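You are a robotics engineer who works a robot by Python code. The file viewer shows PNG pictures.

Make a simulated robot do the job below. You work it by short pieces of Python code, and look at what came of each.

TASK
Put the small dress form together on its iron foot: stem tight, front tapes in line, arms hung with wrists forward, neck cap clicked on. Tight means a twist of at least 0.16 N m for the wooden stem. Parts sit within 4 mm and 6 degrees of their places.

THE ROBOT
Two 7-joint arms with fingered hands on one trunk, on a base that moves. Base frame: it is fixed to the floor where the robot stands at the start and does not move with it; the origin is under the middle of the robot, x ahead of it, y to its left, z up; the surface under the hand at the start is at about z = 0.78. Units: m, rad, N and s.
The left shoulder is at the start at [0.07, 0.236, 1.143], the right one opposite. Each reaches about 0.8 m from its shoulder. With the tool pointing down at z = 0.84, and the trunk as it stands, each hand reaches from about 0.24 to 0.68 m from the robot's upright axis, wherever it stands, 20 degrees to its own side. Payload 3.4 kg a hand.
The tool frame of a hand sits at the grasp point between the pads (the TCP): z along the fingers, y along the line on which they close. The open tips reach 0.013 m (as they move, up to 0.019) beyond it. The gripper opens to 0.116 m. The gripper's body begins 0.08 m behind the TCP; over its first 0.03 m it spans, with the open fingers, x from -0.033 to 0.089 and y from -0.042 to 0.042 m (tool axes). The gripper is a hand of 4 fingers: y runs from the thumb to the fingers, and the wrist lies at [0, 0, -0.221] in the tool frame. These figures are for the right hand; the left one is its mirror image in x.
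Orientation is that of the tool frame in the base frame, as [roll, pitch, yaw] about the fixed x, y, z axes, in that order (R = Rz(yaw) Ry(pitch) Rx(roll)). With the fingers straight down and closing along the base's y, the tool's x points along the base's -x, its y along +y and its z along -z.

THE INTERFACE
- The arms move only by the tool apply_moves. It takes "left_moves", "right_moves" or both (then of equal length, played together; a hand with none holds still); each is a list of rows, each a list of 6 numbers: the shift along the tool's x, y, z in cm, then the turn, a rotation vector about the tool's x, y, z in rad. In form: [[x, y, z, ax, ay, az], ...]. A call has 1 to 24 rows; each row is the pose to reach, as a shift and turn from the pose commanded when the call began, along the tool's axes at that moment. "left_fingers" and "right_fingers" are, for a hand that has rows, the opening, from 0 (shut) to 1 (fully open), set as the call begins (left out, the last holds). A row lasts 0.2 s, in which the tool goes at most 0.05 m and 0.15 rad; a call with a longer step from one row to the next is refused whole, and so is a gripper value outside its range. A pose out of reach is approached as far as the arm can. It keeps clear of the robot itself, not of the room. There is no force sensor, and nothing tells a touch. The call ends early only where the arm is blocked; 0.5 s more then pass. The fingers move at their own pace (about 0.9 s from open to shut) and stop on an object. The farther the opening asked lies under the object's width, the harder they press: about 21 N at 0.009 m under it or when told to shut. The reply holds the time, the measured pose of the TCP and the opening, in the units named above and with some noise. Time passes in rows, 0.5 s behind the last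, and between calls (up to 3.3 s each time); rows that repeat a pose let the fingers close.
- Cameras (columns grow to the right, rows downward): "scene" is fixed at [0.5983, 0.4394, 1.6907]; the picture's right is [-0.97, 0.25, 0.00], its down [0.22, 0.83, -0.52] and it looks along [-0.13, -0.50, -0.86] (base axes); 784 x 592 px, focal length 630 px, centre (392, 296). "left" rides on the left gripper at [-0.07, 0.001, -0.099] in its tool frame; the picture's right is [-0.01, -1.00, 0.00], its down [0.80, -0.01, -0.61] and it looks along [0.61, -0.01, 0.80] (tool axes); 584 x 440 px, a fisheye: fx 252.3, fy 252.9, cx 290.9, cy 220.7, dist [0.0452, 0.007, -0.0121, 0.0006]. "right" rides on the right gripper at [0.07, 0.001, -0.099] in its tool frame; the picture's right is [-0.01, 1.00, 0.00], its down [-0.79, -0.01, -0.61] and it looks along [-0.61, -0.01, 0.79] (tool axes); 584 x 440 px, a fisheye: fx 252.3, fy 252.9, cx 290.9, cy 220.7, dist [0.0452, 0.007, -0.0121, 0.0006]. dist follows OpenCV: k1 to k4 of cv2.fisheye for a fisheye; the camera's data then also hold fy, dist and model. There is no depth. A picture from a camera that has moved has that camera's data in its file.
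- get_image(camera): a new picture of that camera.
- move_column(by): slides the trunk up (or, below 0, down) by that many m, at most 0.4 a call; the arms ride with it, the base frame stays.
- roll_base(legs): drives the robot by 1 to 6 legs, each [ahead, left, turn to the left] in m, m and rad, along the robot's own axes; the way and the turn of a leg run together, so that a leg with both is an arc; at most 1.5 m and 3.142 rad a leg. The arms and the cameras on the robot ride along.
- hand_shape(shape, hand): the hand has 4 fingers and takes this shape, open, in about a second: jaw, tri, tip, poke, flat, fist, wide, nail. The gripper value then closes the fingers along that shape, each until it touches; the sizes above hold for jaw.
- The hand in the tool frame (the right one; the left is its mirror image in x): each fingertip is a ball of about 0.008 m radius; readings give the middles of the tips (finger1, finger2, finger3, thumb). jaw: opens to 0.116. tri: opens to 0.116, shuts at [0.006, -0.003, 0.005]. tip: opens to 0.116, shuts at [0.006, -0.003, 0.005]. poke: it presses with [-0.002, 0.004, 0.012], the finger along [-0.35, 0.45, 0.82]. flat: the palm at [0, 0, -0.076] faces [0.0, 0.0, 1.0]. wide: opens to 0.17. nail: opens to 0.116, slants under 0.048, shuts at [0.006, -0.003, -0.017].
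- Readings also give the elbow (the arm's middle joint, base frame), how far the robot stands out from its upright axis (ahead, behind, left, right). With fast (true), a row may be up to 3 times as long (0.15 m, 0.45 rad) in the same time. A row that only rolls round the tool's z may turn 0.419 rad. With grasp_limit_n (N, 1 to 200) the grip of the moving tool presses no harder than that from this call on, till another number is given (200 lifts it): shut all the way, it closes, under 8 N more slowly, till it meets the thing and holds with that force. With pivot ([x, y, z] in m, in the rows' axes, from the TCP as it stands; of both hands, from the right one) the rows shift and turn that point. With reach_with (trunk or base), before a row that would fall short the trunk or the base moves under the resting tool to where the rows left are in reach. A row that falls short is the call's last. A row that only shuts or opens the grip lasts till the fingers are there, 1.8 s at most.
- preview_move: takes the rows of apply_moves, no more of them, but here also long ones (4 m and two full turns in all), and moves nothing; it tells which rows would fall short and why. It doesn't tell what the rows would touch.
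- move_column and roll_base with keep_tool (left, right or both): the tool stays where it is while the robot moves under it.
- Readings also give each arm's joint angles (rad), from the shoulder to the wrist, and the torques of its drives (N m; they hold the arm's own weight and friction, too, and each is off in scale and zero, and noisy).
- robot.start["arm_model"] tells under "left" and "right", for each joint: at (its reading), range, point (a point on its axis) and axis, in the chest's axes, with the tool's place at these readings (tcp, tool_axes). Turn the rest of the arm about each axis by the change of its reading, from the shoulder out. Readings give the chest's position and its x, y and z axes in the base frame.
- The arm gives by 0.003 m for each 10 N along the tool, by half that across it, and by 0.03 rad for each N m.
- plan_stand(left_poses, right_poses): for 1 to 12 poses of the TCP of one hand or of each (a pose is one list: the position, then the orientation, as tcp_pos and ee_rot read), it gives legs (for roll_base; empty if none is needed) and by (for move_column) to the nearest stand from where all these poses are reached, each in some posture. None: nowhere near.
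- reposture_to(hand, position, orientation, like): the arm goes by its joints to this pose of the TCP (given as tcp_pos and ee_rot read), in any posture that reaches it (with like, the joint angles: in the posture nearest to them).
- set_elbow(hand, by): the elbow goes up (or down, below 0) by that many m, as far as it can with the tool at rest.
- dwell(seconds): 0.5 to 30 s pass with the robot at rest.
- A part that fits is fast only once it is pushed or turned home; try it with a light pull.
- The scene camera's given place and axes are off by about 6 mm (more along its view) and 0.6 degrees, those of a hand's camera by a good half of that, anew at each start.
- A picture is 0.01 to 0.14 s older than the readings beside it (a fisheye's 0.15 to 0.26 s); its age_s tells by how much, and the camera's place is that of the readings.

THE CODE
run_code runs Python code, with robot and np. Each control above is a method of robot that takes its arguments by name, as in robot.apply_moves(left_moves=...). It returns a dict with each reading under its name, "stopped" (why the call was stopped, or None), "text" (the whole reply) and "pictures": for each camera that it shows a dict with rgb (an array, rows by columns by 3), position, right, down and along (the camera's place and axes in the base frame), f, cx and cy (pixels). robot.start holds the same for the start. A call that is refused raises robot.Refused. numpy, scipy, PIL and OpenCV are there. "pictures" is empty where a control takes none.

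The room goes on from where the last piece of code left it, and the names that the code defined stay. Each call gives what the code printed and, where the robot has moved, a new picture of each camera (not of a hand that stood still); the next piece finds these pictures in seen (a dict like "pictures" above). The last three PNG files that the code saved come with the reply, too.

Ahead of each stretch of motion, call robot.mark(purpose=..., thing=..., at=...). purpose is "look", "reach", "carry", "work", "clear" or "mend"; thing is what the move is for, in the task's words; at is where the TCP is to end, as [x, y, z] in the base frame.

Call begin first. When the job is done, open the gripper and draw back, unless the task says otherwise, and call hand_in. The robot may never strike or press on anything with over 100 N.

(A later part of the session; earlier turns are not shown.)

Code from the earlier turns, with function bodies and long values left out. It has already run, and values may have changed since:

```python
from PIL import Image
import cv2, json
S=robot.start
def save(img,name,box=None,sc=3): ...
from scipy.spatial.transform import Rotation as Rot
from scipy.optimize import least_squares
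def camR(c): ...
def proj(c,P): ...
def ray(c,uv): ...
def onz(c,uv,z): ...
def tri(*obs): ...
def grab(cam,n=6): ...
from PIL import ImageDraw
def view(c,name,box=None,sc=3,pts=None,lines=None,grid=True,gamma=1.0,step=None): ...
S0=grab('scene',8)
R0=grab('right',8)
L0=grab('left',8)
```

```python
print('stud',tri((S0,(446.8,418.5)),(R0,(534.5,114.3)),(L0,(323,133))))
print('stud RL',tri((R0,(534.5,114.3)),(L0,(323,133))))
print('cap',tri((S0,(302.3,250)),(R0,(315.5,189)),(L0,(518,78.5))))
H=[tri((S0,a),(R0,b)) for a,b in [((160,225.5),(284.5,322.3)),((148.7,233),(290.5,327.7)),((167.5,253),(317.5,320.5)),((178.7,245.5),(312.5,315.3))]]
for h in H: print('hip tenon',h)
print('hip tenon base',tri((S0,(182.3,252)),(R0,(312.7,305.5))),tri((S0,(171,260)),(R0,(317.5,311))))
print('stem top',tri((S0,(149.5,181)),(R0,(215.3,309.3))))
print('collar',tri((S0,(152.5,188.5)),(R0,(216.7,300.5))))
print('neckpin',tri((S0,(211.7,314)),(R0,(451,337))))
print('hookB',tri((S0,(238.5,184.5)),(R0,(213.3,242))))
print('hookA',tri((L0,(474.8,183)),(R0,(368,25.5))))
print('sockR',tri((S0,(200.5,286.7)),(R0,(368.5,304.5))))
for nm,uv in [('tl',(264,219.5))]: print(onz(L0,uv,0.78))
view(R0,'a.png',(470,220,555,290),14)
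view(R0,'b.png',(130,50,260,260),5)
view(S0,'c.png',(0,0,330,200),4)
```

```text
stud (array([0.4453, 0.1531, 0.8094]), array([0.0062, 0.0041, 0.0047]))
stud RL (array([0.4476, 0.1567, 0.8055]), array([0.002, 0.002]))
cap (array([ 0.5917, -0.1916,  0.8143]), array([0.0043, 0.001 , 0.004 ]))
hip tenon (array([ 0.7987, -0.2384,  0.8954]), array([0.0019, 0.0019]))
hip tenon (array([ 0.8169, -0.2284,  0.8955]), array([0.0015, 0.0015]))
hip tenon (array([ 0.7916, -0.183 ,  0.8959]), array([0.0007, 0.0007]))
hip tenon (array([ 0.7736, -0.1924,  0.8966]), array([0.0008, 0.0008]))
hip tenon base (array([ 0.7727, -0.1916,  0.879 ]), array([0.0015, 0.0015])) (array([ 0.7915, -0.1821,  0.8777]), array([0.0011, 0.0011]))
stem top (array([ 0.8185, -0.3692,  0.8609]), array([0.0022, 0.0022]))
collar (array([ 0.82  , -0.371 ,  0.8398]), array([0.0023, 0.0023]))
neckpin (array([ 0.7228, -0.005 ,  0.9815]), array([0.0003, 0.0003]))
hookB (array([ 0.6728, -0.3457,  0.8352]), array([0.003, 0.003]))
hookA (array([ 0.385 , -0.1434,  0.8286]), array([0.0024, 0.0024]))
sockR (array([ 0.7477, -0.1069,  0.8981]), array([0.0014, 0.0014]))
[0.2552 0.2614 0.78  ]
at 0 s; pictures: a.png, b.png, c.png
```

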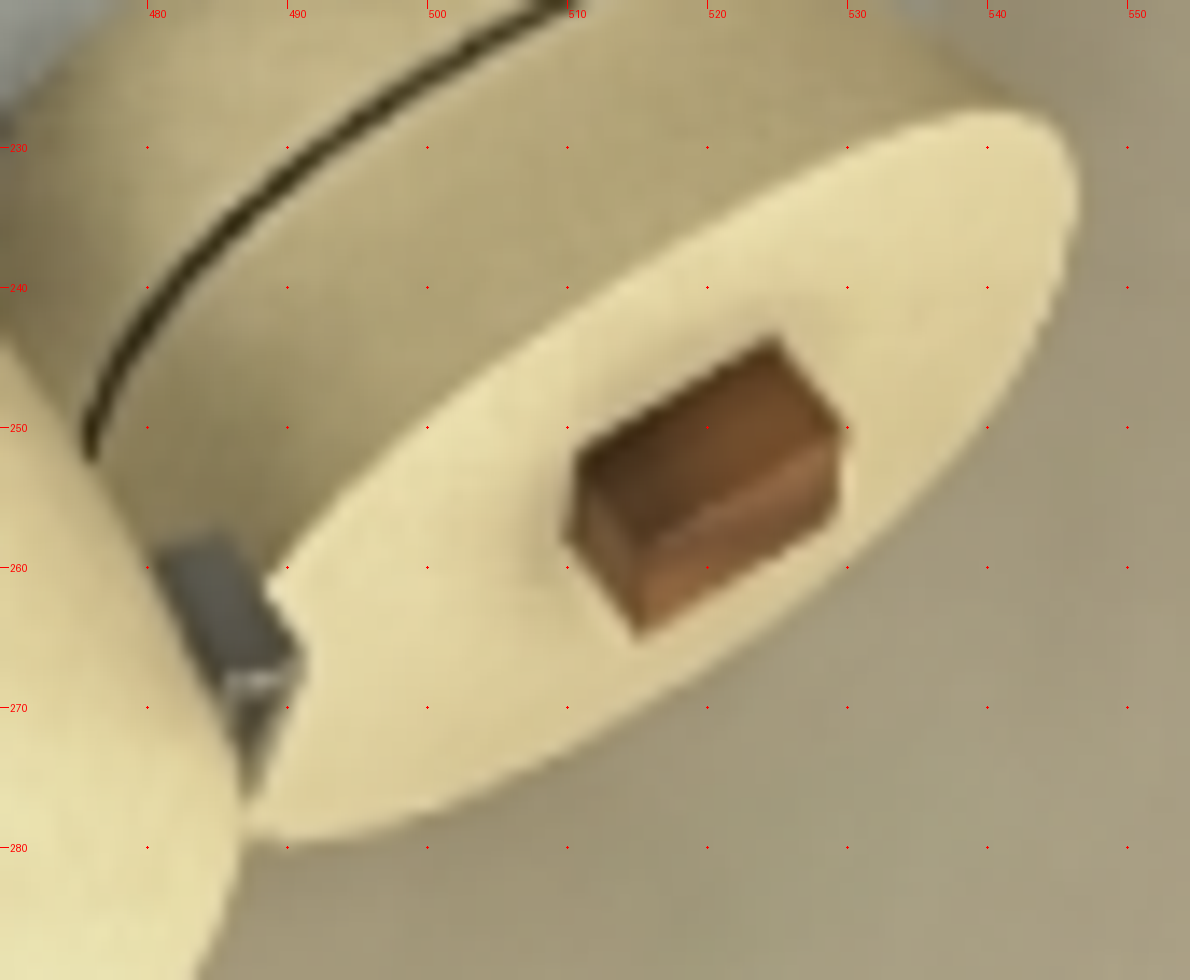

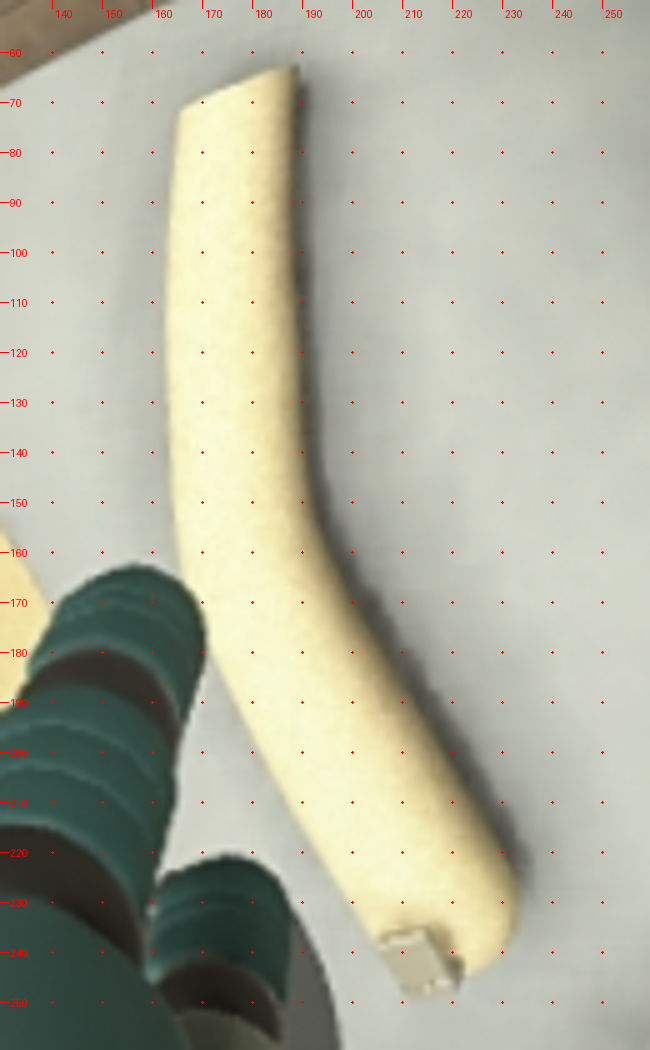

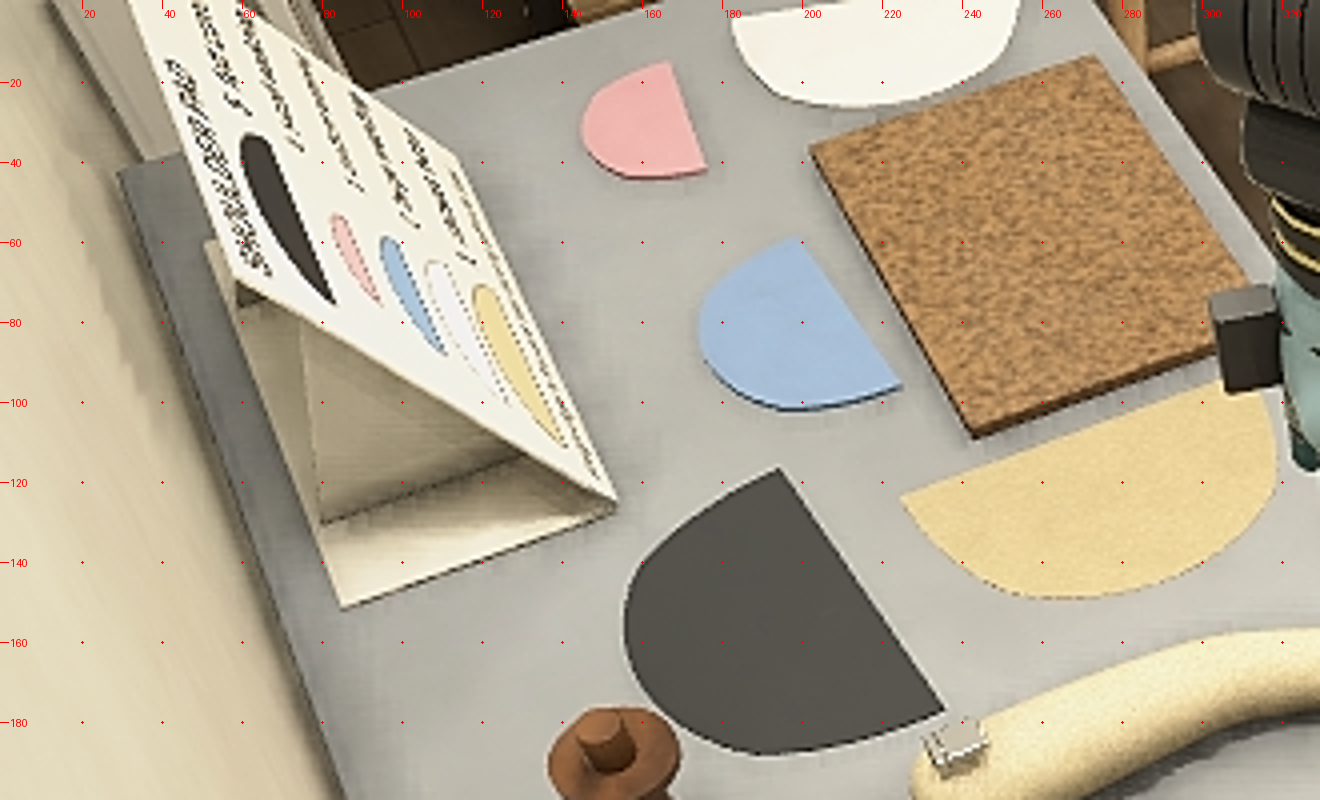

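```python
view(R0,'a.png',(0,120,130,290),7)
view(S0,'b.png',(380,400,784,592),3.5)
view(L0,'c.png',(150,0,450,400),3)
```

```text
at 0 s; pictures: a.png, b.png, c.png
```

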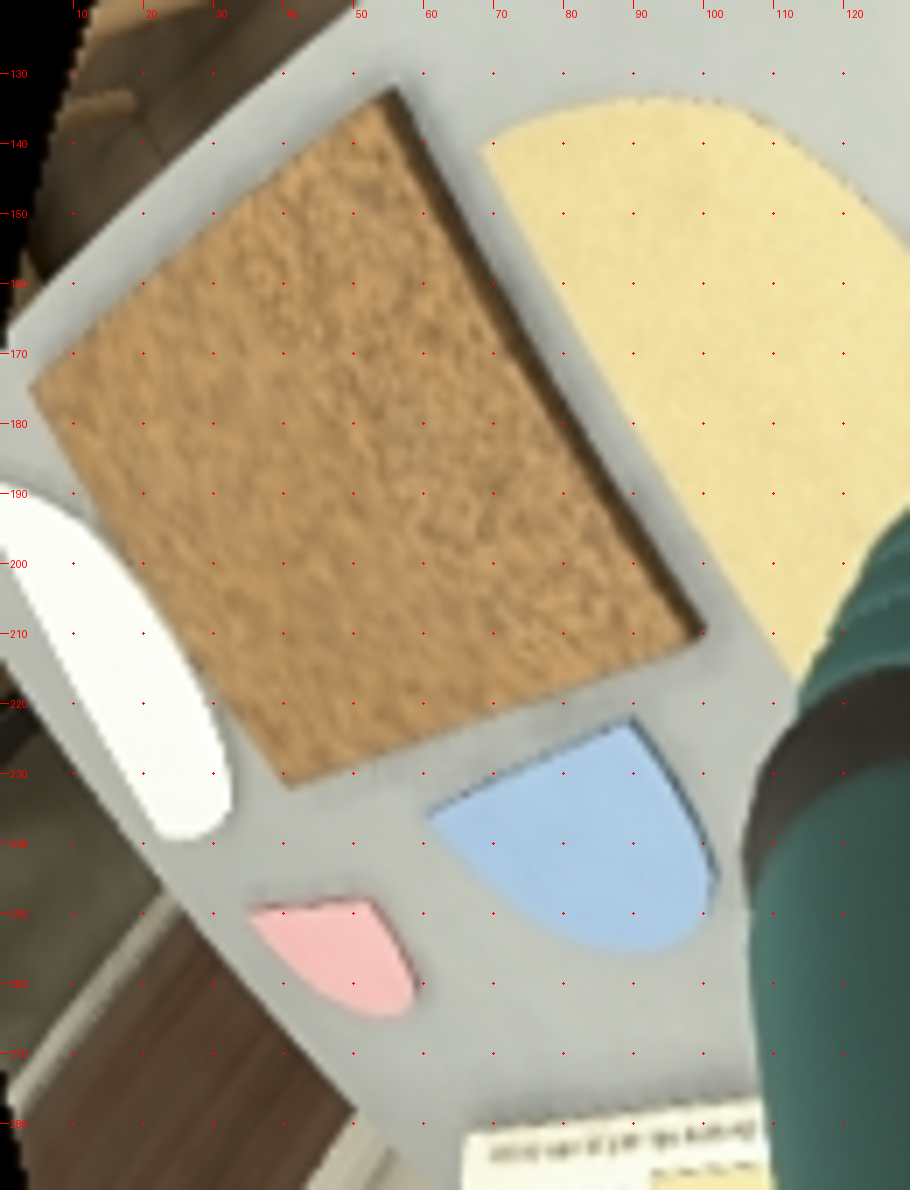

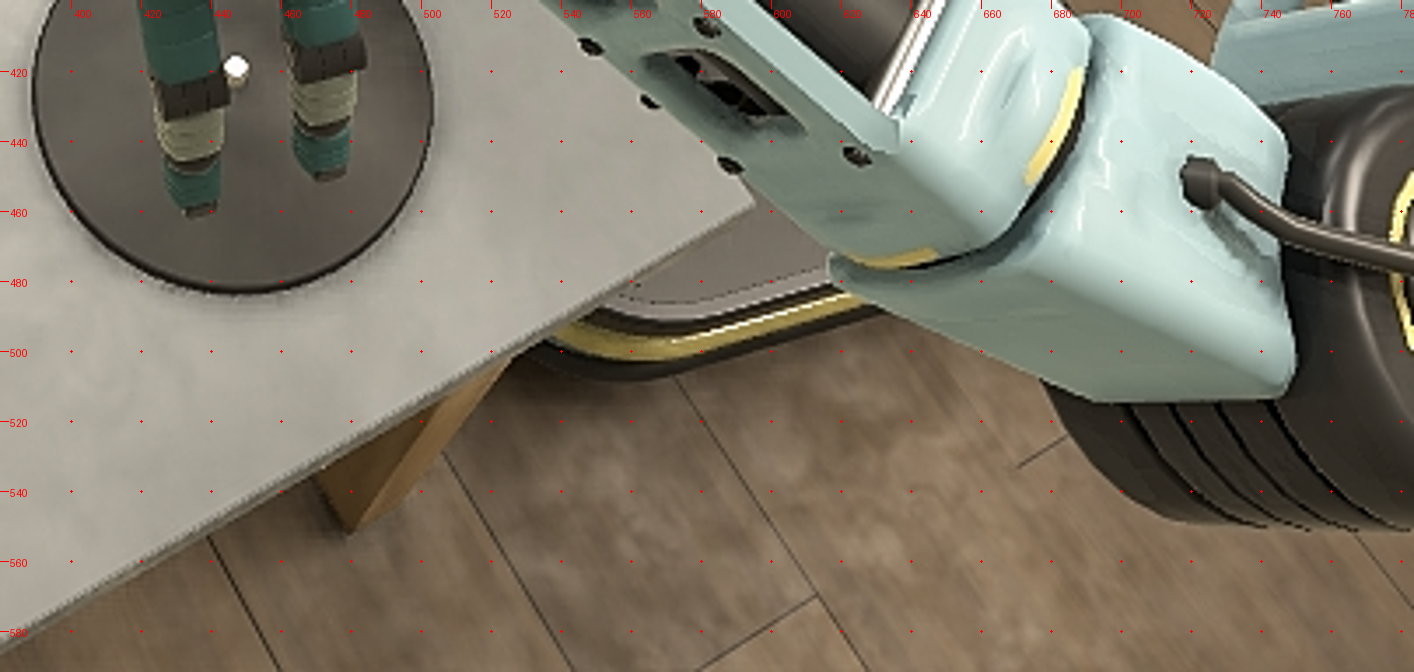

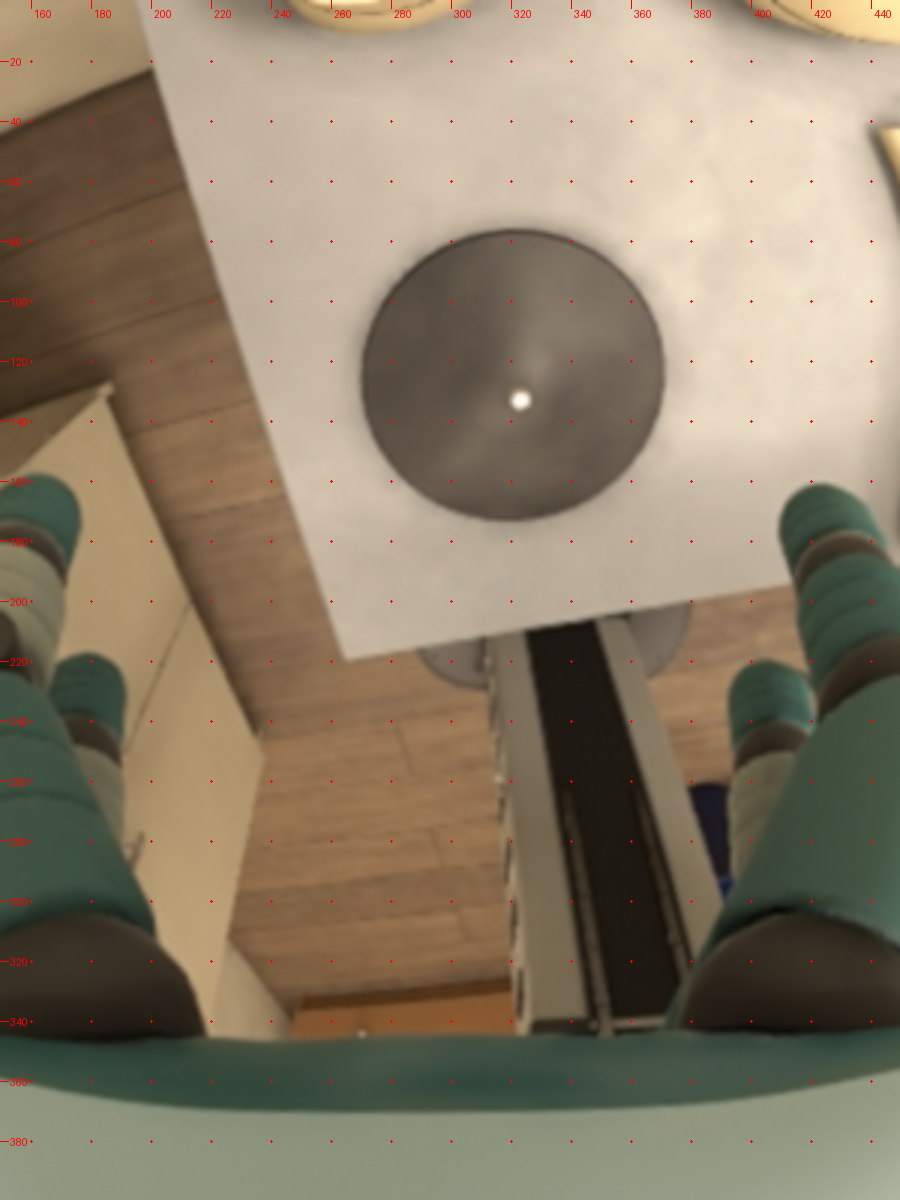

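```python
PICS={'S0':('scene',S0),'R0':('right',R0),'L0':('left',L0)}
OBS={
'stud':{'S0':(446.8,418.5),'R0':(534.5,114.3),'L0':(323,133)},
'hA':{'S0':(160,225.5),'R0':(284.5,322.3)},
'hB':{'S0':(148.7,233),'R0':(290.5,327.7)},
'hC':{'S0':(167.5,253),'R0':(317.5,320.5)},
'hD':{'S0':(178.7,245.5),'R0':(312.5,315.3)},
'hDb':{'S0':(182.3,252),'R0':(312.7,305.5)},
'wA':{'S0':(279,468.7),'R0':(515.5,258.8)},
'wB':{'S0':(266.7,481),'R0':(515.2,265.3)},
'wC':{'S0':(285.3,499.5),'R0':(529.3,256.3)},
'wD':{'S0':(297.3,487.3),'R0':(529.8,250.2)},
'wDb':{'S0':(299.5,490.8),'R0':(524.7,243.4)},
'stemtop':{'S0':(149.5,181),'R0':(215.3,309.3)},
'neckpin':{'S0':(211.7,314),'R0':(451,337)},
'hookB':{'S0':(238.5,184.5),'R0':(213.3,242)},
'hookA':{'L0':(474.8,183),'R0':(368,25.5)},
'cork1':{'S0':(202,36),'R0':(41,232.3)},
'cork2':{'S0':(243,106.5),'R0':(97.5,212)},
'cork3':{'S0':(273.5,13),'R0':(3.5,174.7)},
'blue1':{'S0':(224.7,95.3),'R0':(89.5,222.2)},
'blue2':{'S0':(199,58.3),'R0':(60.3,236.3)},
'pink1':{'S0':(176,41.3),'R0':(52.3,248)},
'pink2':{'S0':(166.3,14.7),'R0':(34.7,249.7)},
'tcorner':{'S0':(595,456.5),'L0':(264.3,219.6)},
'capknob':{'S0':(302.3,251),'R0':(316,187.5),'L0':(517.5,78.5)},
}
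ZC={'tcorner':0.0,'blue1':0.003,'blue2':0.003,'pink1':0.003,'pink2':0.003}
DEL={k:np.zeros(6) for k in ['scene','left','right']}
def corr(c,d):
    R=camR(c); c2=dict(c); c2['position']=np.array(c['position'])+R.T@d[:3]
    R2=Rot.from_rotvec(d[3:]).as_matrix().T@R
    c2['right'],c2['down'],c2['along']=R2; return c2
def C(name): 
    k,c=PICS[name]; return corr(c,DEL[k])
KNOWN=[]  # (pic, uv, P, sigma_px)
def BA(verbose=True):
    global ZT,PT
    names=[n for n in OBS if len(OBS[n])>1]
    x0=np.r_[DEL['scene'],DEL['left'],DEL['right'],0.78,np.concatenate([tri(*[(C(p),uv) for p,uv in OBS[n].items()])[0] for n in names])]
    def f(x,det=False):
        D={'scene':x[:6],'left':x[6:12],'right':x[12:18]}; r=[];info=[]
        cs={p:corr(c,D[k]) for p,(k,c) in PICS.items()}
        for i,n in enumerate(names):
            P=x[19+3*i:22+3*i]
            for p,uv in OBS[n].items():
                e=proj(cs[p],P)[0]-uv; r+=list(e/0.5); info.append((n,p,e))
            if n in ZC: r.append((P[2]-x[18]-ZC[n])/0.0015)
        for p,uv,P,s in KNOWN:
            e=proj(cs[p],P)[0]-uv; r+=list(e/s); info.append(('known',p,e))
        r+=list(x[:6]/[.004,.004,.007,.007,.007,.007])+list(x[6:12]/[.002,.002,.003,.004,.004,.004])+list(x[12:18]/[.002,.002,.003,.004,.004,.004])
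        r.append((x[18]-0.78)/0.004)
        return info if det else np.array(r)
    s=least_squares(f,x0,loss='soft_l1',x_scale=0.001)
    x=s.x; DEL['scene'],DEL['left'],DEL['right']=x[:6],x[6:12],x[12:18]; ZT=x[18]
    PT={n:x[19+3*i:22+3*i] for i,n in enumerate(names)}
    cov=np.linalg.inv(s.jac.T@s.jac); sd=np.sqrt(np.diag(cov))
    if verbose:
        for k in DEL: print(k,DEL[k])
        print('ZT',ZT,sd[18])
        for i,n in enumerate(names): print(n,PT[n],sd[19+3*i:22+3*i])
        print('big res',[(n,p,e.round(1)) for n,p,e in f(x,True) if np.abs(e).max()>0.8])
BA()
s=C('S0')
for nm,uv,z in [('edge1',(412,200),ZT),('edge2',(273,0),ZT),('far1',(29,42),ZT),('far2',(226,585),ZT),('left',(380,582),ZT),('leg',(480,552),0),('leg2',(470,535),0),('basefront',(535,500),0.1),('baseside',(600,497),0.1)]:
    print(nm,onz(s,uv,z))
def Tp(r,h): return np.array(r[h+'_tcp_pos']),Rot.from_euler('xyz',r[h+'_ee_rot']).as_matrix()
pts=[]
for h in ['left','right']:
    p,R=Tp(S,h); pts+=list(proj(s,p+np.array(S[h+'_fingertips'])@R.T))
print(np.array(pts))
view(S0,'a.png',(400,330,500,480),8,pts=pts)
view(S0,'b.png',(290,80,400,200),8,pts=pts)
```

```text
scene [-0.0006  0.002   0.0004 -0.0067 -0.0015  0.0141]
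left [ 0.0008 -0.0004 -0.0003 -0.001   0.0011 -0.0025]
right [ 0.0004  0.     -0.0035  0.0003  0.001  -0.    ]
ZT 0.777973783868259 0.0031394951116657465
stud [0.4469 0.1568 0.8082] [0.0021 0.0021 0.0032]
hA [ 0.8003 -0.2367  0.8946] [0.0029 0.0025 0.0028]
hB [ 0.8186 -0.2266  0.8949] [0.003  0.0025 0.0028]
hC [ 0.7937 -0.1809  0.895 ] [0.0028 0.0024 0.0028]
hD [ 0.7757 -0.1902  0.8954] [0.0028 0.0024 0.0028]
hDb [ 0.7751 -0.1895  0.8775] [0.0028 0.0023 0.0028]
wA [0.6882 0.1864 0.8787] [0.0024 0.0023 0.0032]
wB [0.7058 0.1981 0.8797] [0.0024 0.0023 0.0032]
wC [0.6867 0.2272 0.8793] [0.0024 0.0024 0.0033]
wD [0.6697 0.216  0.8786] [0.0023 0.0024 0.0032]
wDb [0.6693 0.2161 0.8604] [0.0024 0.0024 0.0033]
stemtop [ 0.8188 -0.368   0.8601] [0.0032 0.0031 0.0029]
neckpin [ 0.7255 -0.0006  0.9821] [0.0024 0.002  0.0026]
hookB [ 0.6746 -0.3455  0.8305] [0.0028 0.0029 0.003 ]
hookA [ 0.3848 -0.1431  0.8297] [0.0022 0.002  0.0032]
cork1 [ 0.6954 -0.8307  0.7884] [0.004  0.0076 0.0042]
cork2 [ 0.64   -0.5871  0.7902] [0.0033 0.0056 0.004 ]
cork3 [ 0.5297 -0.8644  0.7903] [0.0036 0.0103 0.0053]
blue1 [ 0.6722 -0.6383  0.7807] [0.0034 0.0052 0.0033]
blue2 [ 0.7113 -0.7673  0.7815] [0.0038 0.0063 0.0034]
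pink1 [ 0.7538 -0.8383  0.7809] [0.0041 0.0068 0.0034]
pink2 [ 0.7664 -0.939   0.7808] [0.0043 0.0078 0.0034]
tcorner [0.2518 0.2595 0.7777] [0.0032 0.0026 0.0033]
capknob [ 0.5928 -0.1892  0.8098] [0.0023 0.0022 0.003 ]
big res [('cork2', 'S0', array([-0.1, -0.8]))]
edge1 [ 0.3754 -0.2704  0.778 ]
edge2 [ 0.5218 -0.9298  0.778 ]
far1 [ 1.0702 -0.9303  0.778 ]
far2 [0.7937 0.2886 0.778 ]
left [0.596  0.3389 0.778 ]
leg [0.3339 0.2513 0.    ]
leg2 [0.345  0.2063 0.    ]
basefront [0.1799 0.185  0.1   ]
baseside [0.0235 0.2204 0.1   ]
[[434.6792 449.0596]
 [471.7135 438.6247]
 [432.4284 324.1088]
 [398.3016 332.4511]
 [372.7561 170.9031]
 [346.8024 176.626 ]
 [327.1448 112.842 ]
 [351.4471 107.4172]]
at 0 s; pictures: a.png, b.png
```

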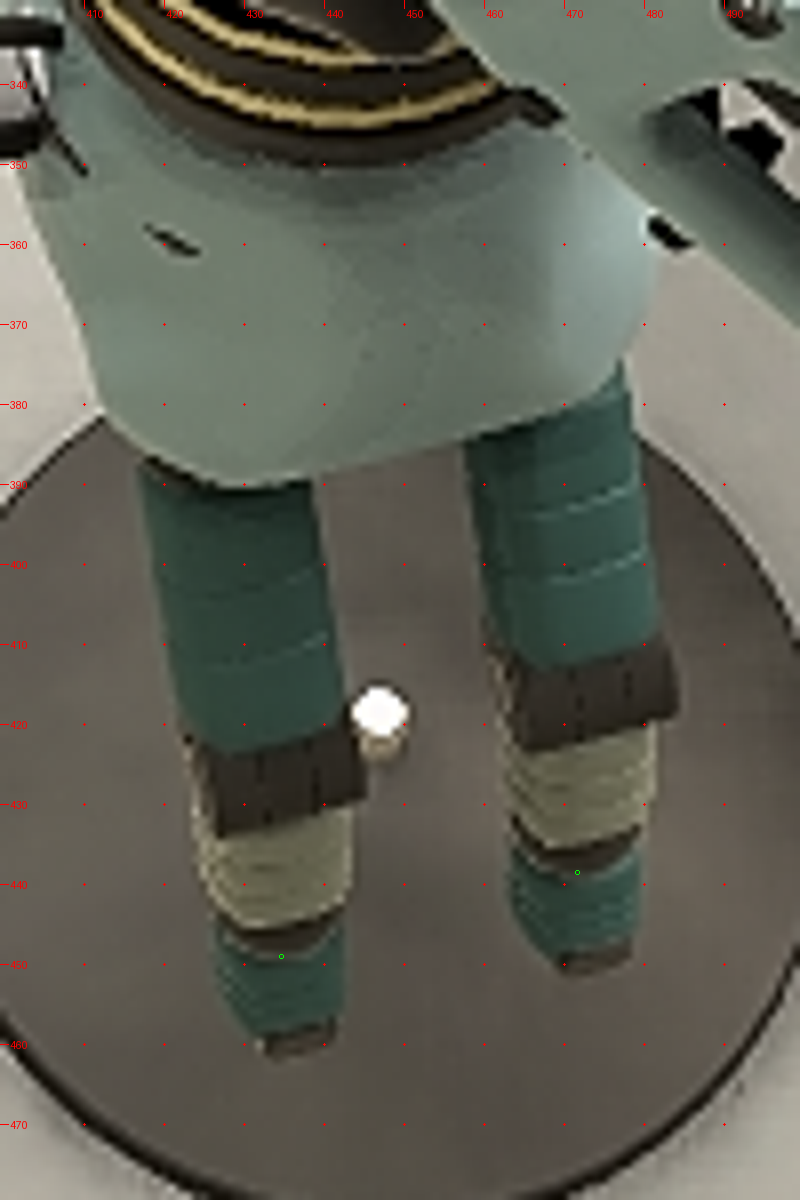

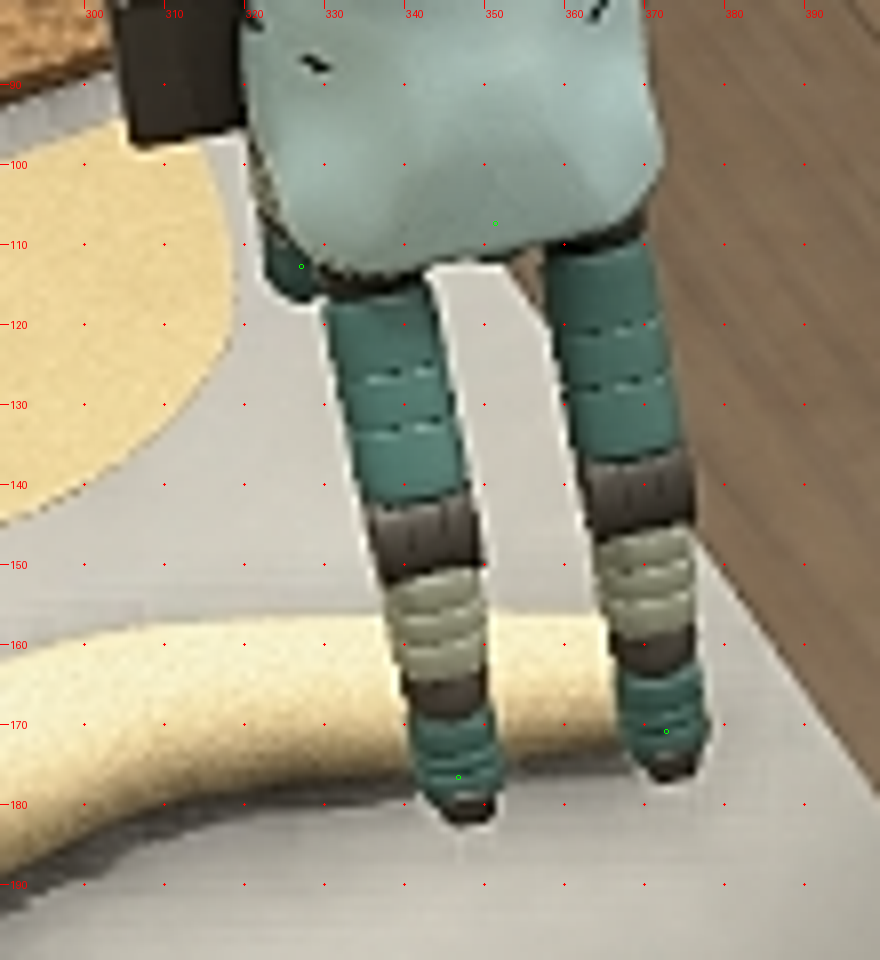

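```python
from scipy.ndimage import map_coordinates, gaussian_filter
def samp(c,uv,ch=None):
    a=np.asarray(c['rgb'],float); uv=np.asarray(uv)
    return np.stack([map_coordinates(a[...,k],[uv[...,1],uv[...,0]],order=1,mode='nearest') for k in range(3)],-1)
def edges(c,uv,w=3.0,closed=True,minc=8):
    # refine contour points along their normals to the strongest colour step
    uv=np.asarray(uv,float)
    t=(np.roll(uv,-1,0)-np.roll(uv,1,0)) if closed else np.gradient(uv,axis=0)
    t/=np.linalg.norm(t,axis=1)[:,None]; n=np.c_[t[:,1],-t[:,0]]
    s=np.arange(-w-1,w+1.01,0.25); out=[];ok=[]
    for p,nn,tt in zip(uv,n,t):
        pr=np.mean([samp(c,p+s[:,None]*nn+k*tt) for k in (-0.7,0,0.7)],0)
        g=np.linalg.norm(pr[4:]-pr[:-4],axis=1); ss=s[2:-2]
        g2=np.where(np.abs(ss)<=w,g,0); i=np.argmax(g2)
        m=(np.abs(ss-ss[i])<=1.0); wgt=np.clip(g[m]-0.5*g[i],0,None)
        out.append(p+nn*np.sum(ss[m]*wgt)/max(wgt.sum(),1e-9)); ok.append(g[i]>minc and abs(ss[i])<w-0.1)
    return np.array(out),np.array(ok)
def ell(cx,cy,z,a,b,yaw,n=72,e=2.0):
    t=np.linspace(0,2*np.pi,n,endpoint=False)
    x=a*np.sign(np.cos(t))*np.abs(np.cos(t))**(2/e); y=b*np.sign(np.sin(t))*np.abs(np.sin(t))**(2/e)
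    return np.c_[cx+x*np.cos(yaw)-y*np.sin(yaw),cy+x*np.sin(yaw)+y*np.cos(yaw),np.full(n,z)]
def fit_ell(cams,p0,free,w=3.0,its=3,masks=None,verbose=True):
    # p=(cx,cy,z,a,b,yaw,e)
    p=np.array(p0,float); free=list(free)
    for it in range(its):
        E=[]
        for j,c in enumerate(cams):
            uv=proj(c,ell(*p[:6],n=90,e=p[6])); q,ok=edges(c,uv,w if it==0 else min(w,2.0))
            if masks and masks[j] is not None: ok&=masks[j](q)
            E.append(q[ok])
        def f(x):
            pp=p.copy(); pp[free]=x
            if 4 not in free and 3 in free and p0[3]==p0[4]: pp[4]=pp[3]
            r=[]
            for c,q in zip(cams,E):
                uv=proj(c,ell(*pp[:6],n=720,e=pp[6])); d=np.linalg.norm(q[:,None]-uv[None],axis=2); i=d.argmin(1)
                t=uv[(i+1)%720]-uv[i-1]; t/=np.linalg.norm(t,axis=1)[:,None]
                r+=list((q-uv[i])[:,0]*t[:,1]-(q-uv[i])[:,1]*t[:,0])
            return np.array(r)
        s=least_squares(f,p[free],loss='cauchy',f_scale=0.4,x_scale=np.array([.001,.001,.001,.001,.001,.02,.1])[free],diff_step=None)
        p[free]=s.x
        if 4 not in free and 3 in free and p0[3]==p0[4]: p[4]=p[3]
    if verbose: print('fit',p,'yaw deg',np.degrees(p[5]).round(1),'med res',np.median(np.abs(s.fun)).round(2),[len(q) for q in E])
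    return p
s=C('S0');r=C('R0');l=C('L0')
def rough(c,uvs,z):
    P=np.array([onz(c,u,z) for u in uvs]); (cx,cy),(d1,d2),ang=cv2.fitEllipse((P[:,:2]*1000).astype(np.float32))
    return [cx/1000,cy/1000,z,d1/2000,d2/2000,np.radians(ang),2.0]
hip0=rough(s,[(132.5,238),(140,220),(168,207.3),(190,213),(210,232),(215.7,248),(205,270),(179,280.5),(155,273),(140,259)],0.8775)
wa0=rough(s,[(221.5,487),(232,459),(265,442),(295,450.5),(320,474),(332.5,510),(320,541),(288,556),(260,546),(232,520)],0.8605)
print(hip0,wa0)
hipT=fit_ell([s,r],hip0,range(7)); waT=fit_ell([s,r],wa0,range(7))
nk0=rough(s,[(192.7,321),(197,333),(210,338.7),(228,332),(236,317),(232,306),(216,299),(198,307)],0.970); print(nk0)
foot=fit_ell([s,r,l],[0.447,0.157,0.784,0.085,0.085,0,2],[0,1,2,3],w=4)
ht=np.array([PT[k] for k in ['hA','hB','hC','hD']]); wt=np.array([PT[k] for k in ['wA','wB','wC','wD']])
for t,T in [(ht,hipT),(wt,waT)]:
    c=t.mean(0); d=(t[2]+t[3]-t[0]-t[1])/2; e=(t[1]+t[2]-t[0]-t[3])/2
    print('tenon',c,np.linalg.norm(d),np.linalg.norm(e),np.degrees(np.arctan2(d[1],d[0]))-90,np.degrees(np.arctan2(e[1],e[0])),'offset',c[:2]-T[:2])
L=[ell(*hipT[:6],e=hipT[6]),ell(*waT[:6],e=waT[6]),ell(*foot[:6]),ell(*nk0[:6])]
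view(S0,'a.png',(120,160,520,580),3,lines=[proj(s,x) for x in L],grid=False)
view(R0,'b.png',(190,40,570,350),3.5,lines=[proj(r,x) for x in L],grid=False)
```

```text
[0.786510009765625, -0.21179904174804687, 0.8775, 0.056644054412841795, 0.07947264862060546, np.float64(0.4707009062087594), 2.0] [0.6991434936523437, 0.21490670776367188, 0.8605, 0.059901439666748046, 0.08163264465332032, np.float64(0.5588321305039382), 2.0]
fit [ 0.7872 -0.2136  0.8757  0.0544  0.0777  0.4809  2.3037] yaw deg 27.6 med res 0.11 [90, 89]
fit [0.6996 0.2148 0.8595 0.0575 0.0796 0.5707 2.2976] yaw deg 32.7 med res 0.08 [90, 79]
[0.72548876953125, -0.0007910184264183044, 0.97, 0.027925758361816405, 0.0295779972076416, np.float64(0.05526280221061112), 2.0]
fit [0.4467 0.1569 0.7795 0.086  0.086  0.     2.    ] yaw deg 0.0 med res 0.26 [75, 82, 90]
tenon [ 0.7971 -0.2086  0.895 ] 0.052331750165492595 0.020562067188402176 28.198273788248514 28.239103782203244 offset [0.0099 0.005 ]
tenon [0.6876 0.2069 0.8791] 0.03483871777817954 0.02079536106308989 32.627633054873556 33.52264131587242 offset [-0.012  -0.0079]
at 0 s; pictures: a.png, b.png
```

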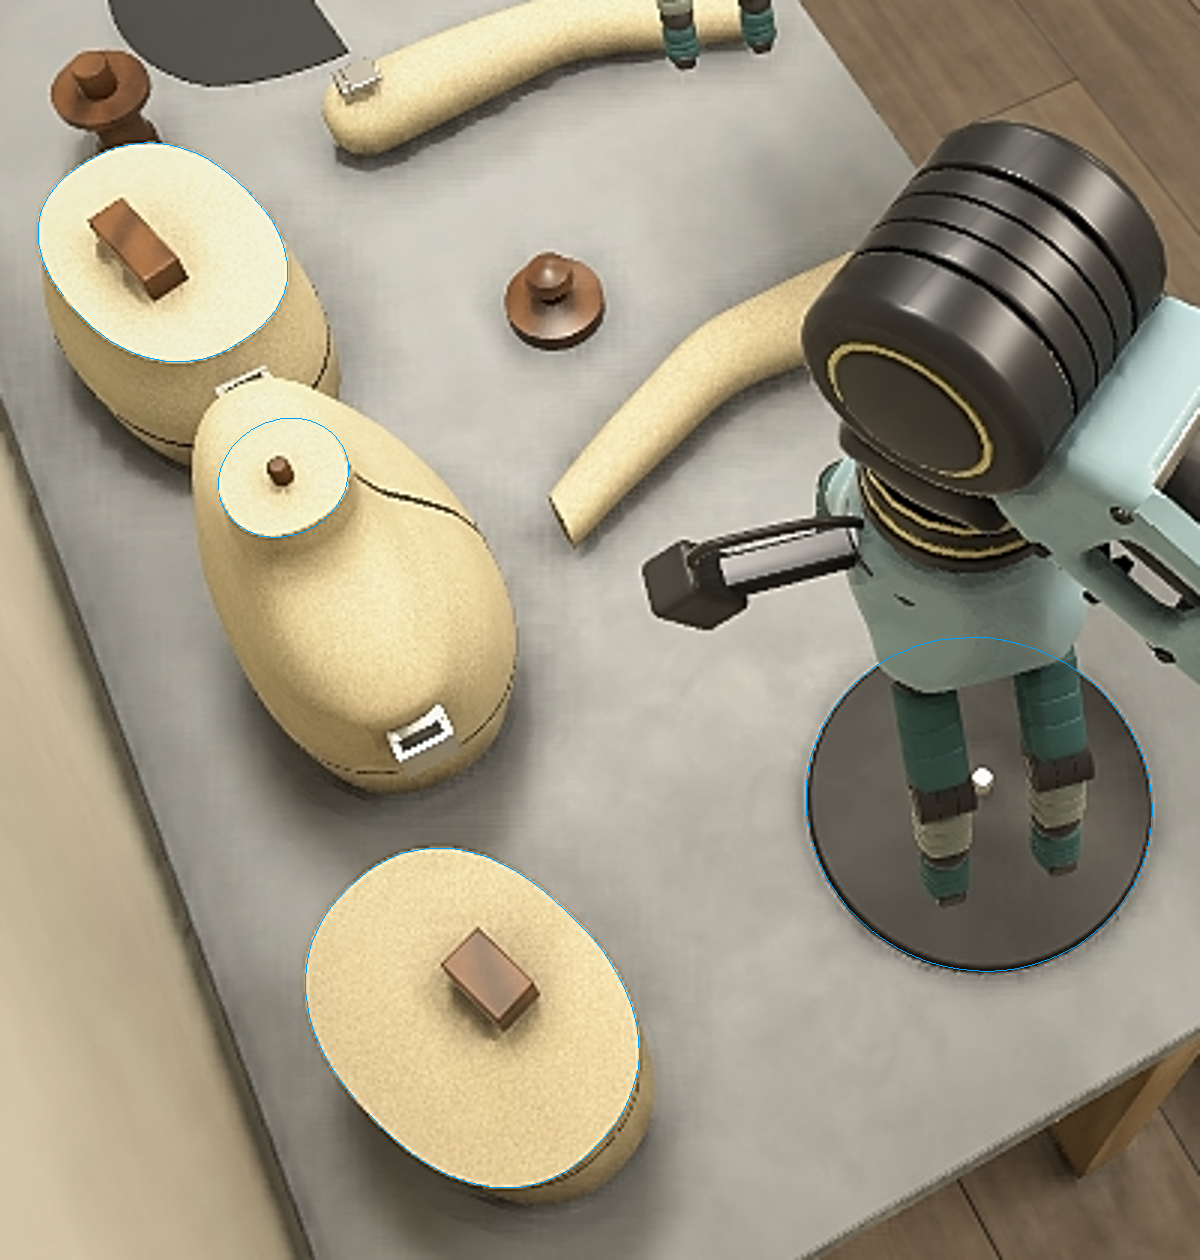

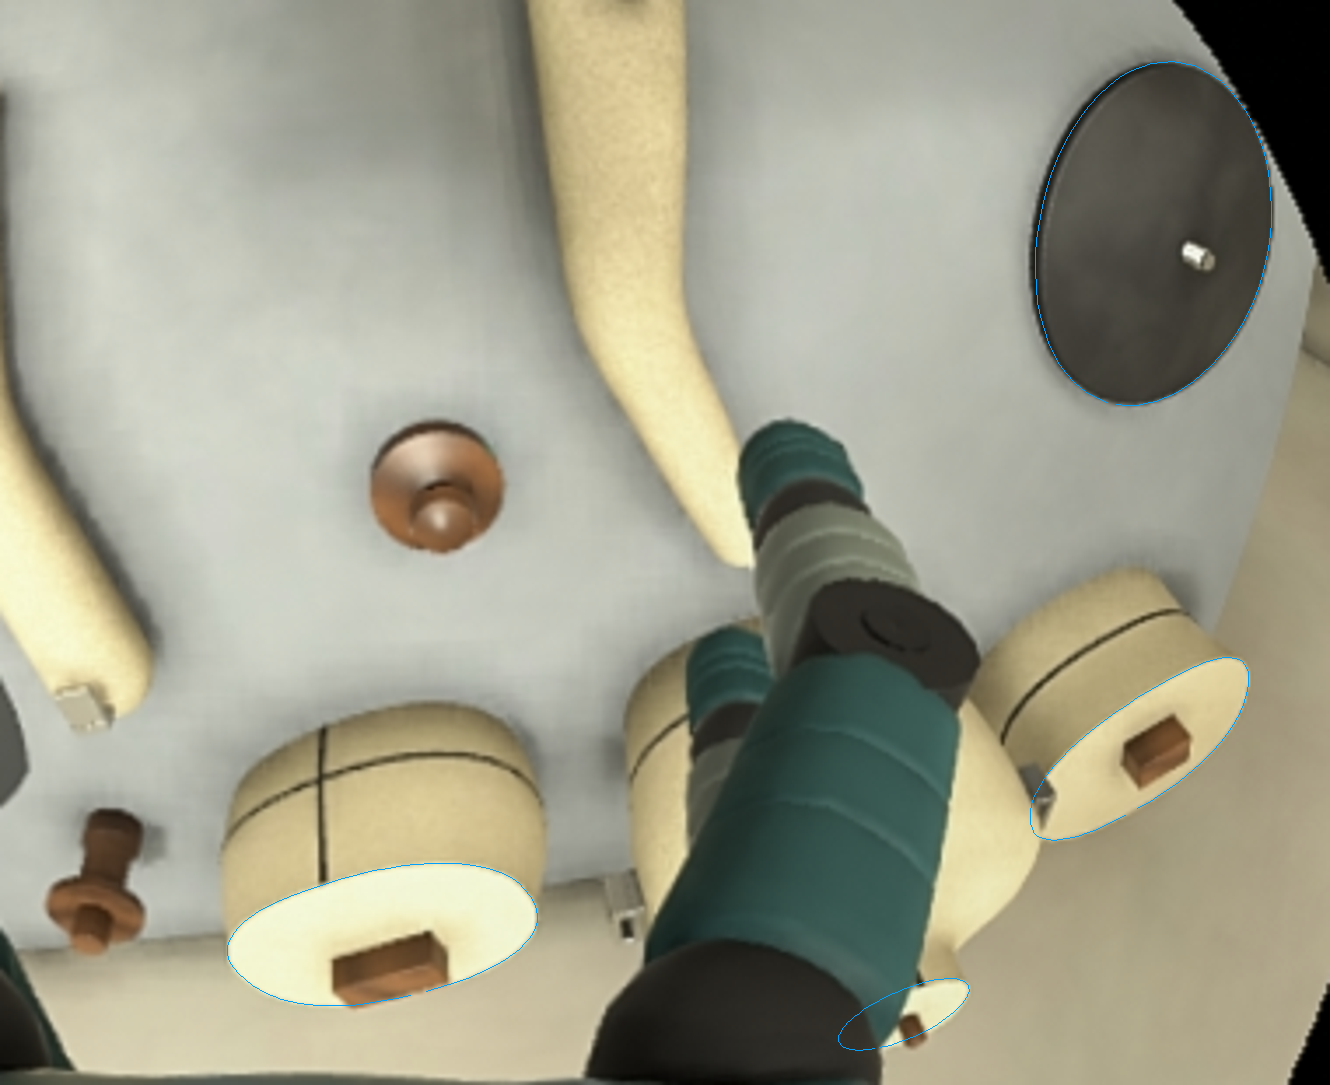

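```python
rs=[robot.get_image(camera='right') for i in range(10)]
print(rs[0].keys()); print(rs[0]['text'])
for k in ['right_tcp_pos','right_ee_rot','right_joint torques','right_joint angles','right_width','robot x, y, heading']:
    if k in rs[0]: a=np.array([x[k] for x in rs]); print(k,a.mean(0),a.std(0))
AM=S['arm_model']
def fk(h,q,full=False):
    m=AM[h]; R=np.eye(3); t=np.zeros(3); pts=[];axs=[]
    for i in range(7):
        p=np.array(m['point'][i]); a=np.array(m['axis'][i]); a=a/np.linalg.norm(a)
        pts.append(R@p+t); axs.append(R@a)
        Ri=Rot.from_rotvec(a*(q[i]-m['at'][i])).as_matrix()
        t=R@(p-Ri@p)+t; R=R@Ri
    P=R@np.array(m['tcp'])+t; RR=R@np.array(m['tool_axes']).T
    return (P,RR,np.array(pts),np.array(axs)) if full else (P,RR)
def Rz(a): return Rot.from_euler('z',a).as_matrix()
def Rdown(yawdeg): return Rz(np.radians(yawdeg))@np.diag([-1.,1,-1])
def ik(h,P,R,stand,q0=None,wq=0.01):
    # stand=(x,y,heading,chest z)
    B=Rz(stand[2]); Pc=B.T@(np.array(P)-[stand[0],stand[1],stand[3]])-[0.004,0,0]; Rc=B.T@R
    rg=np.array(AM[h]['range']); q0=np.clip(np.array(AM[h]['at'] if q0 is None else q0,float),rg[:,0]+1e-3,rg[:,1]-1e-3)
    def f(q):
        p,r=fk(h,q); return np.r_[(p-Pc)*10,Rot.from_matrix(r@Rc.T).as_rotvec(),wq*(q-q0)*[1,1,1,1,1,1,0.1]]
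    s=least_squares(f,q0,bounds=(rg[:,0],rg[:,1]))
    return s.x,np.linalg.norm(s.fun[:3])/10,np.linalg.norm(s.fun[3:6])
TA=np.array([np.cos(np.radians(12.8)),np.sin(np.radians(12.8))]);TL=np.array([-TA[1],TA[0]]);TO=np.array([0.252,0.26])
def tw(a,l): return TO+a*TA+l*TL
def eul(R): return list(Rot.from_matrix(R).as_euler('xyz'))
def pose(P,R): return [float(x) for x in list(P)+eul(R)]
print(robot.plan_stand(right_poses=[pose([0.819,-0.368,0.84],Rdown(0)),pose([0.819,-0.368,0.95],Rdown(0)),pose([0.447,0.157,0.86],Rdown(0)),pose([0.797,-0.209,0.89],Rdown(28))])['text'])
for a,l,hd in [(-0.15,-0.48,12.8),(-0.18,-0.45,12.8),(-0.15,-0.42,12.8),(-0.12,-0.42,12.8),(-0.18,-0.52,20)]:
    st=(*tw(a,l),np.radians(hd),1.143); print('stand',np.array(st))
    for nm,h,P,y in [('stem','right',[0.819,-0.368,0.84],0),('stemhi','right',[0.819,-0.368,0.93],0),('stud','right',[0.447,0.157,0.86],60),('hip','right',[0.797,-0.209,0.89],-62),('hipput','right',[0.447,0.157,0.99],103),('waist','left',[0.69,0.21,0.87],30),('chest','left',[0.725,0,0.95],0)]:
        q,e1,e2=ik(h,P,Rdown(y),st); print('  ',nm,q.round(2),round(e1,3),round(e2,2))
```

```text
dict_keys(['stopped', 'text', 'taken', 'pictures'])
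taken
legs: [[0.225, -0.075, 0.0], [0.0, 0.0, 0.524]]
by: 0.0
stand [ 0.2121 -0.2413  0.2234  1.143 ]
   stem [ 1.13  0.66 -1.12  1.26 -1.95  1.62  2.31] 0.0 0.0
   stemhi [ 1.28  0.67 -1.07  1.3  -1.88  1.8   2.33] 0.0 0.0
   stud [ 1.21 -0.4  -1.57  1.21 -1.98  1.08  2.37] 0.027 0.51
   hip [ 1.48 -0.24 -0.26  0.03 -2.86  1.72  3.  ] 0.009 0.23
   hipput [ 1.73 -0.4  -1.57  1.24 -1.46  1.05  1.65] 0.026 0.51
   waist [ 1.35  0.82 -1.38  1.21 -1.72  1.54 -0.9 ] 0.0 0.0
   chest [ 1.5   0.43 -1.37  1.28 -1.68  1.71 -0.96] 0.0 0.0
stand [ 0.1762 -0.2187  0.2234  1.143 ]
   stem [ 1.19  0.59 -1.12  1.02 -1.95  1.59  2.14] 0.0 0.0
   stemhi [ 1.33  0.61 -1.09  1.07 -1.91  1.77  2.17] 0.0 0.0
   stud [ 1.28 -0.4  -1.57  1.15 -1.9   1.16  2.3 ] 0.02 0.4
   hip [ 1.49 -0.18 -0.27  0.03 -2.86  1.64  3.  ] 0.005 0.13
   hipput [ 1.75 -0.4  -1.57  1.16 -1.43  1.17  1.57] 0.02 0.4
   waist [ 1.38  0.66 -1.39  1.01 -1.73  1.54 -0.92] 0.0 0.0
   chest [ 1.53  0.25 -1.39  1.   -1.69  1.69 -1.05] 0.0 0.0
stand [ 0.1988 -0.1828  0.2234  1.143 ]
   stem [ 1.12  0.75 -1.09  1.22 -1.93  1.6   2.17] 0.0 0.0
   stemhi [ 1.27  0.77 -1.05  1.26 -1.88  1.79  2.19] 0.0 0.0
   stud [ 1.29 -0.4  -1.57  1.22 -1.88  1.31  2.37] 0.013 0.28
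   hip [ 0.9   0.01 -0.23  1.15 -2.86  2.01  3.  ] 0.007 0.15
   hipput [ 1.81 -0.4  -1.57  1.23 -1.36  1.28  1.63] 0.013 0.28
   waist [ 1.35  0.74 -1.39  1.26 -1.73  1.55 -0.76] 0.0 0.0
   chest [ 1.52  0.26 -1.39  1.16 -1.68  1.7  -0.9 ] 0.0 0.0
stand [ 0.228  -0.1761  0.2234  1.143 ]
   stem [ 1.06  0.86 -1.08  1.41 -1.9   1.61  2.25] 0.0 0.0
   stemhi [ 1.21  0.88 -1.02  1.45 -1.83  1.8   2.27] 0.0 0.0
   stud [ 1.26 -0.4  -1.57  1.3  -1.91  1.33  2.44] 0.013 0.28
   hip [ 0.67  0.04 -0.19  1.53 -2.86  2.01  3.  ] 0.011 0.25
   hipput [ 1.83 -0.4  -1.57  1.31 -1.34  1.26  1.7 ] 0.013 0.28
   waist [ 1.33  0.84 -1.39  1.45 -1.72  1.55 -0.67] 0.0 0.0
   chest [ 1.5   0.34 -1.38  1.35 -1.67  1.72 -0.79] 0.0 0.0
stand [ 0.1917 -0.287   0.3491  1.143 ]
   stem [ 1.12  0.72 -1.1   1.25 -1.93  1.61  2.37] 0.0 0.0
   stemhi [ 1.26  0.74 -1.06  1.3  -1.88  1.8   2.39] 0.0 0.0
   stud [ 1.27 -0.4  -1.57  1.05 -1.92  1.02  2.34] 0.028 0.52
   hip [ 1.49 -0.16 -0.23  0.03 -2.86  1.68  3.  ] 0.008 0.24
   hipput [ 1.7  -0.4  -1.57  1.07 -1.49  1.07  1.61] 0.026 0.52
   waist [ 1.44  0.37 -1.41  0.5  -1.73  1.51 -1.27] 0.0 0.0
   chest [ 1.55  0.16 -1.4   0.84 -1.7   1.68 -1.25] 0.0 0.0
at 0 s; pictures: scene
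```

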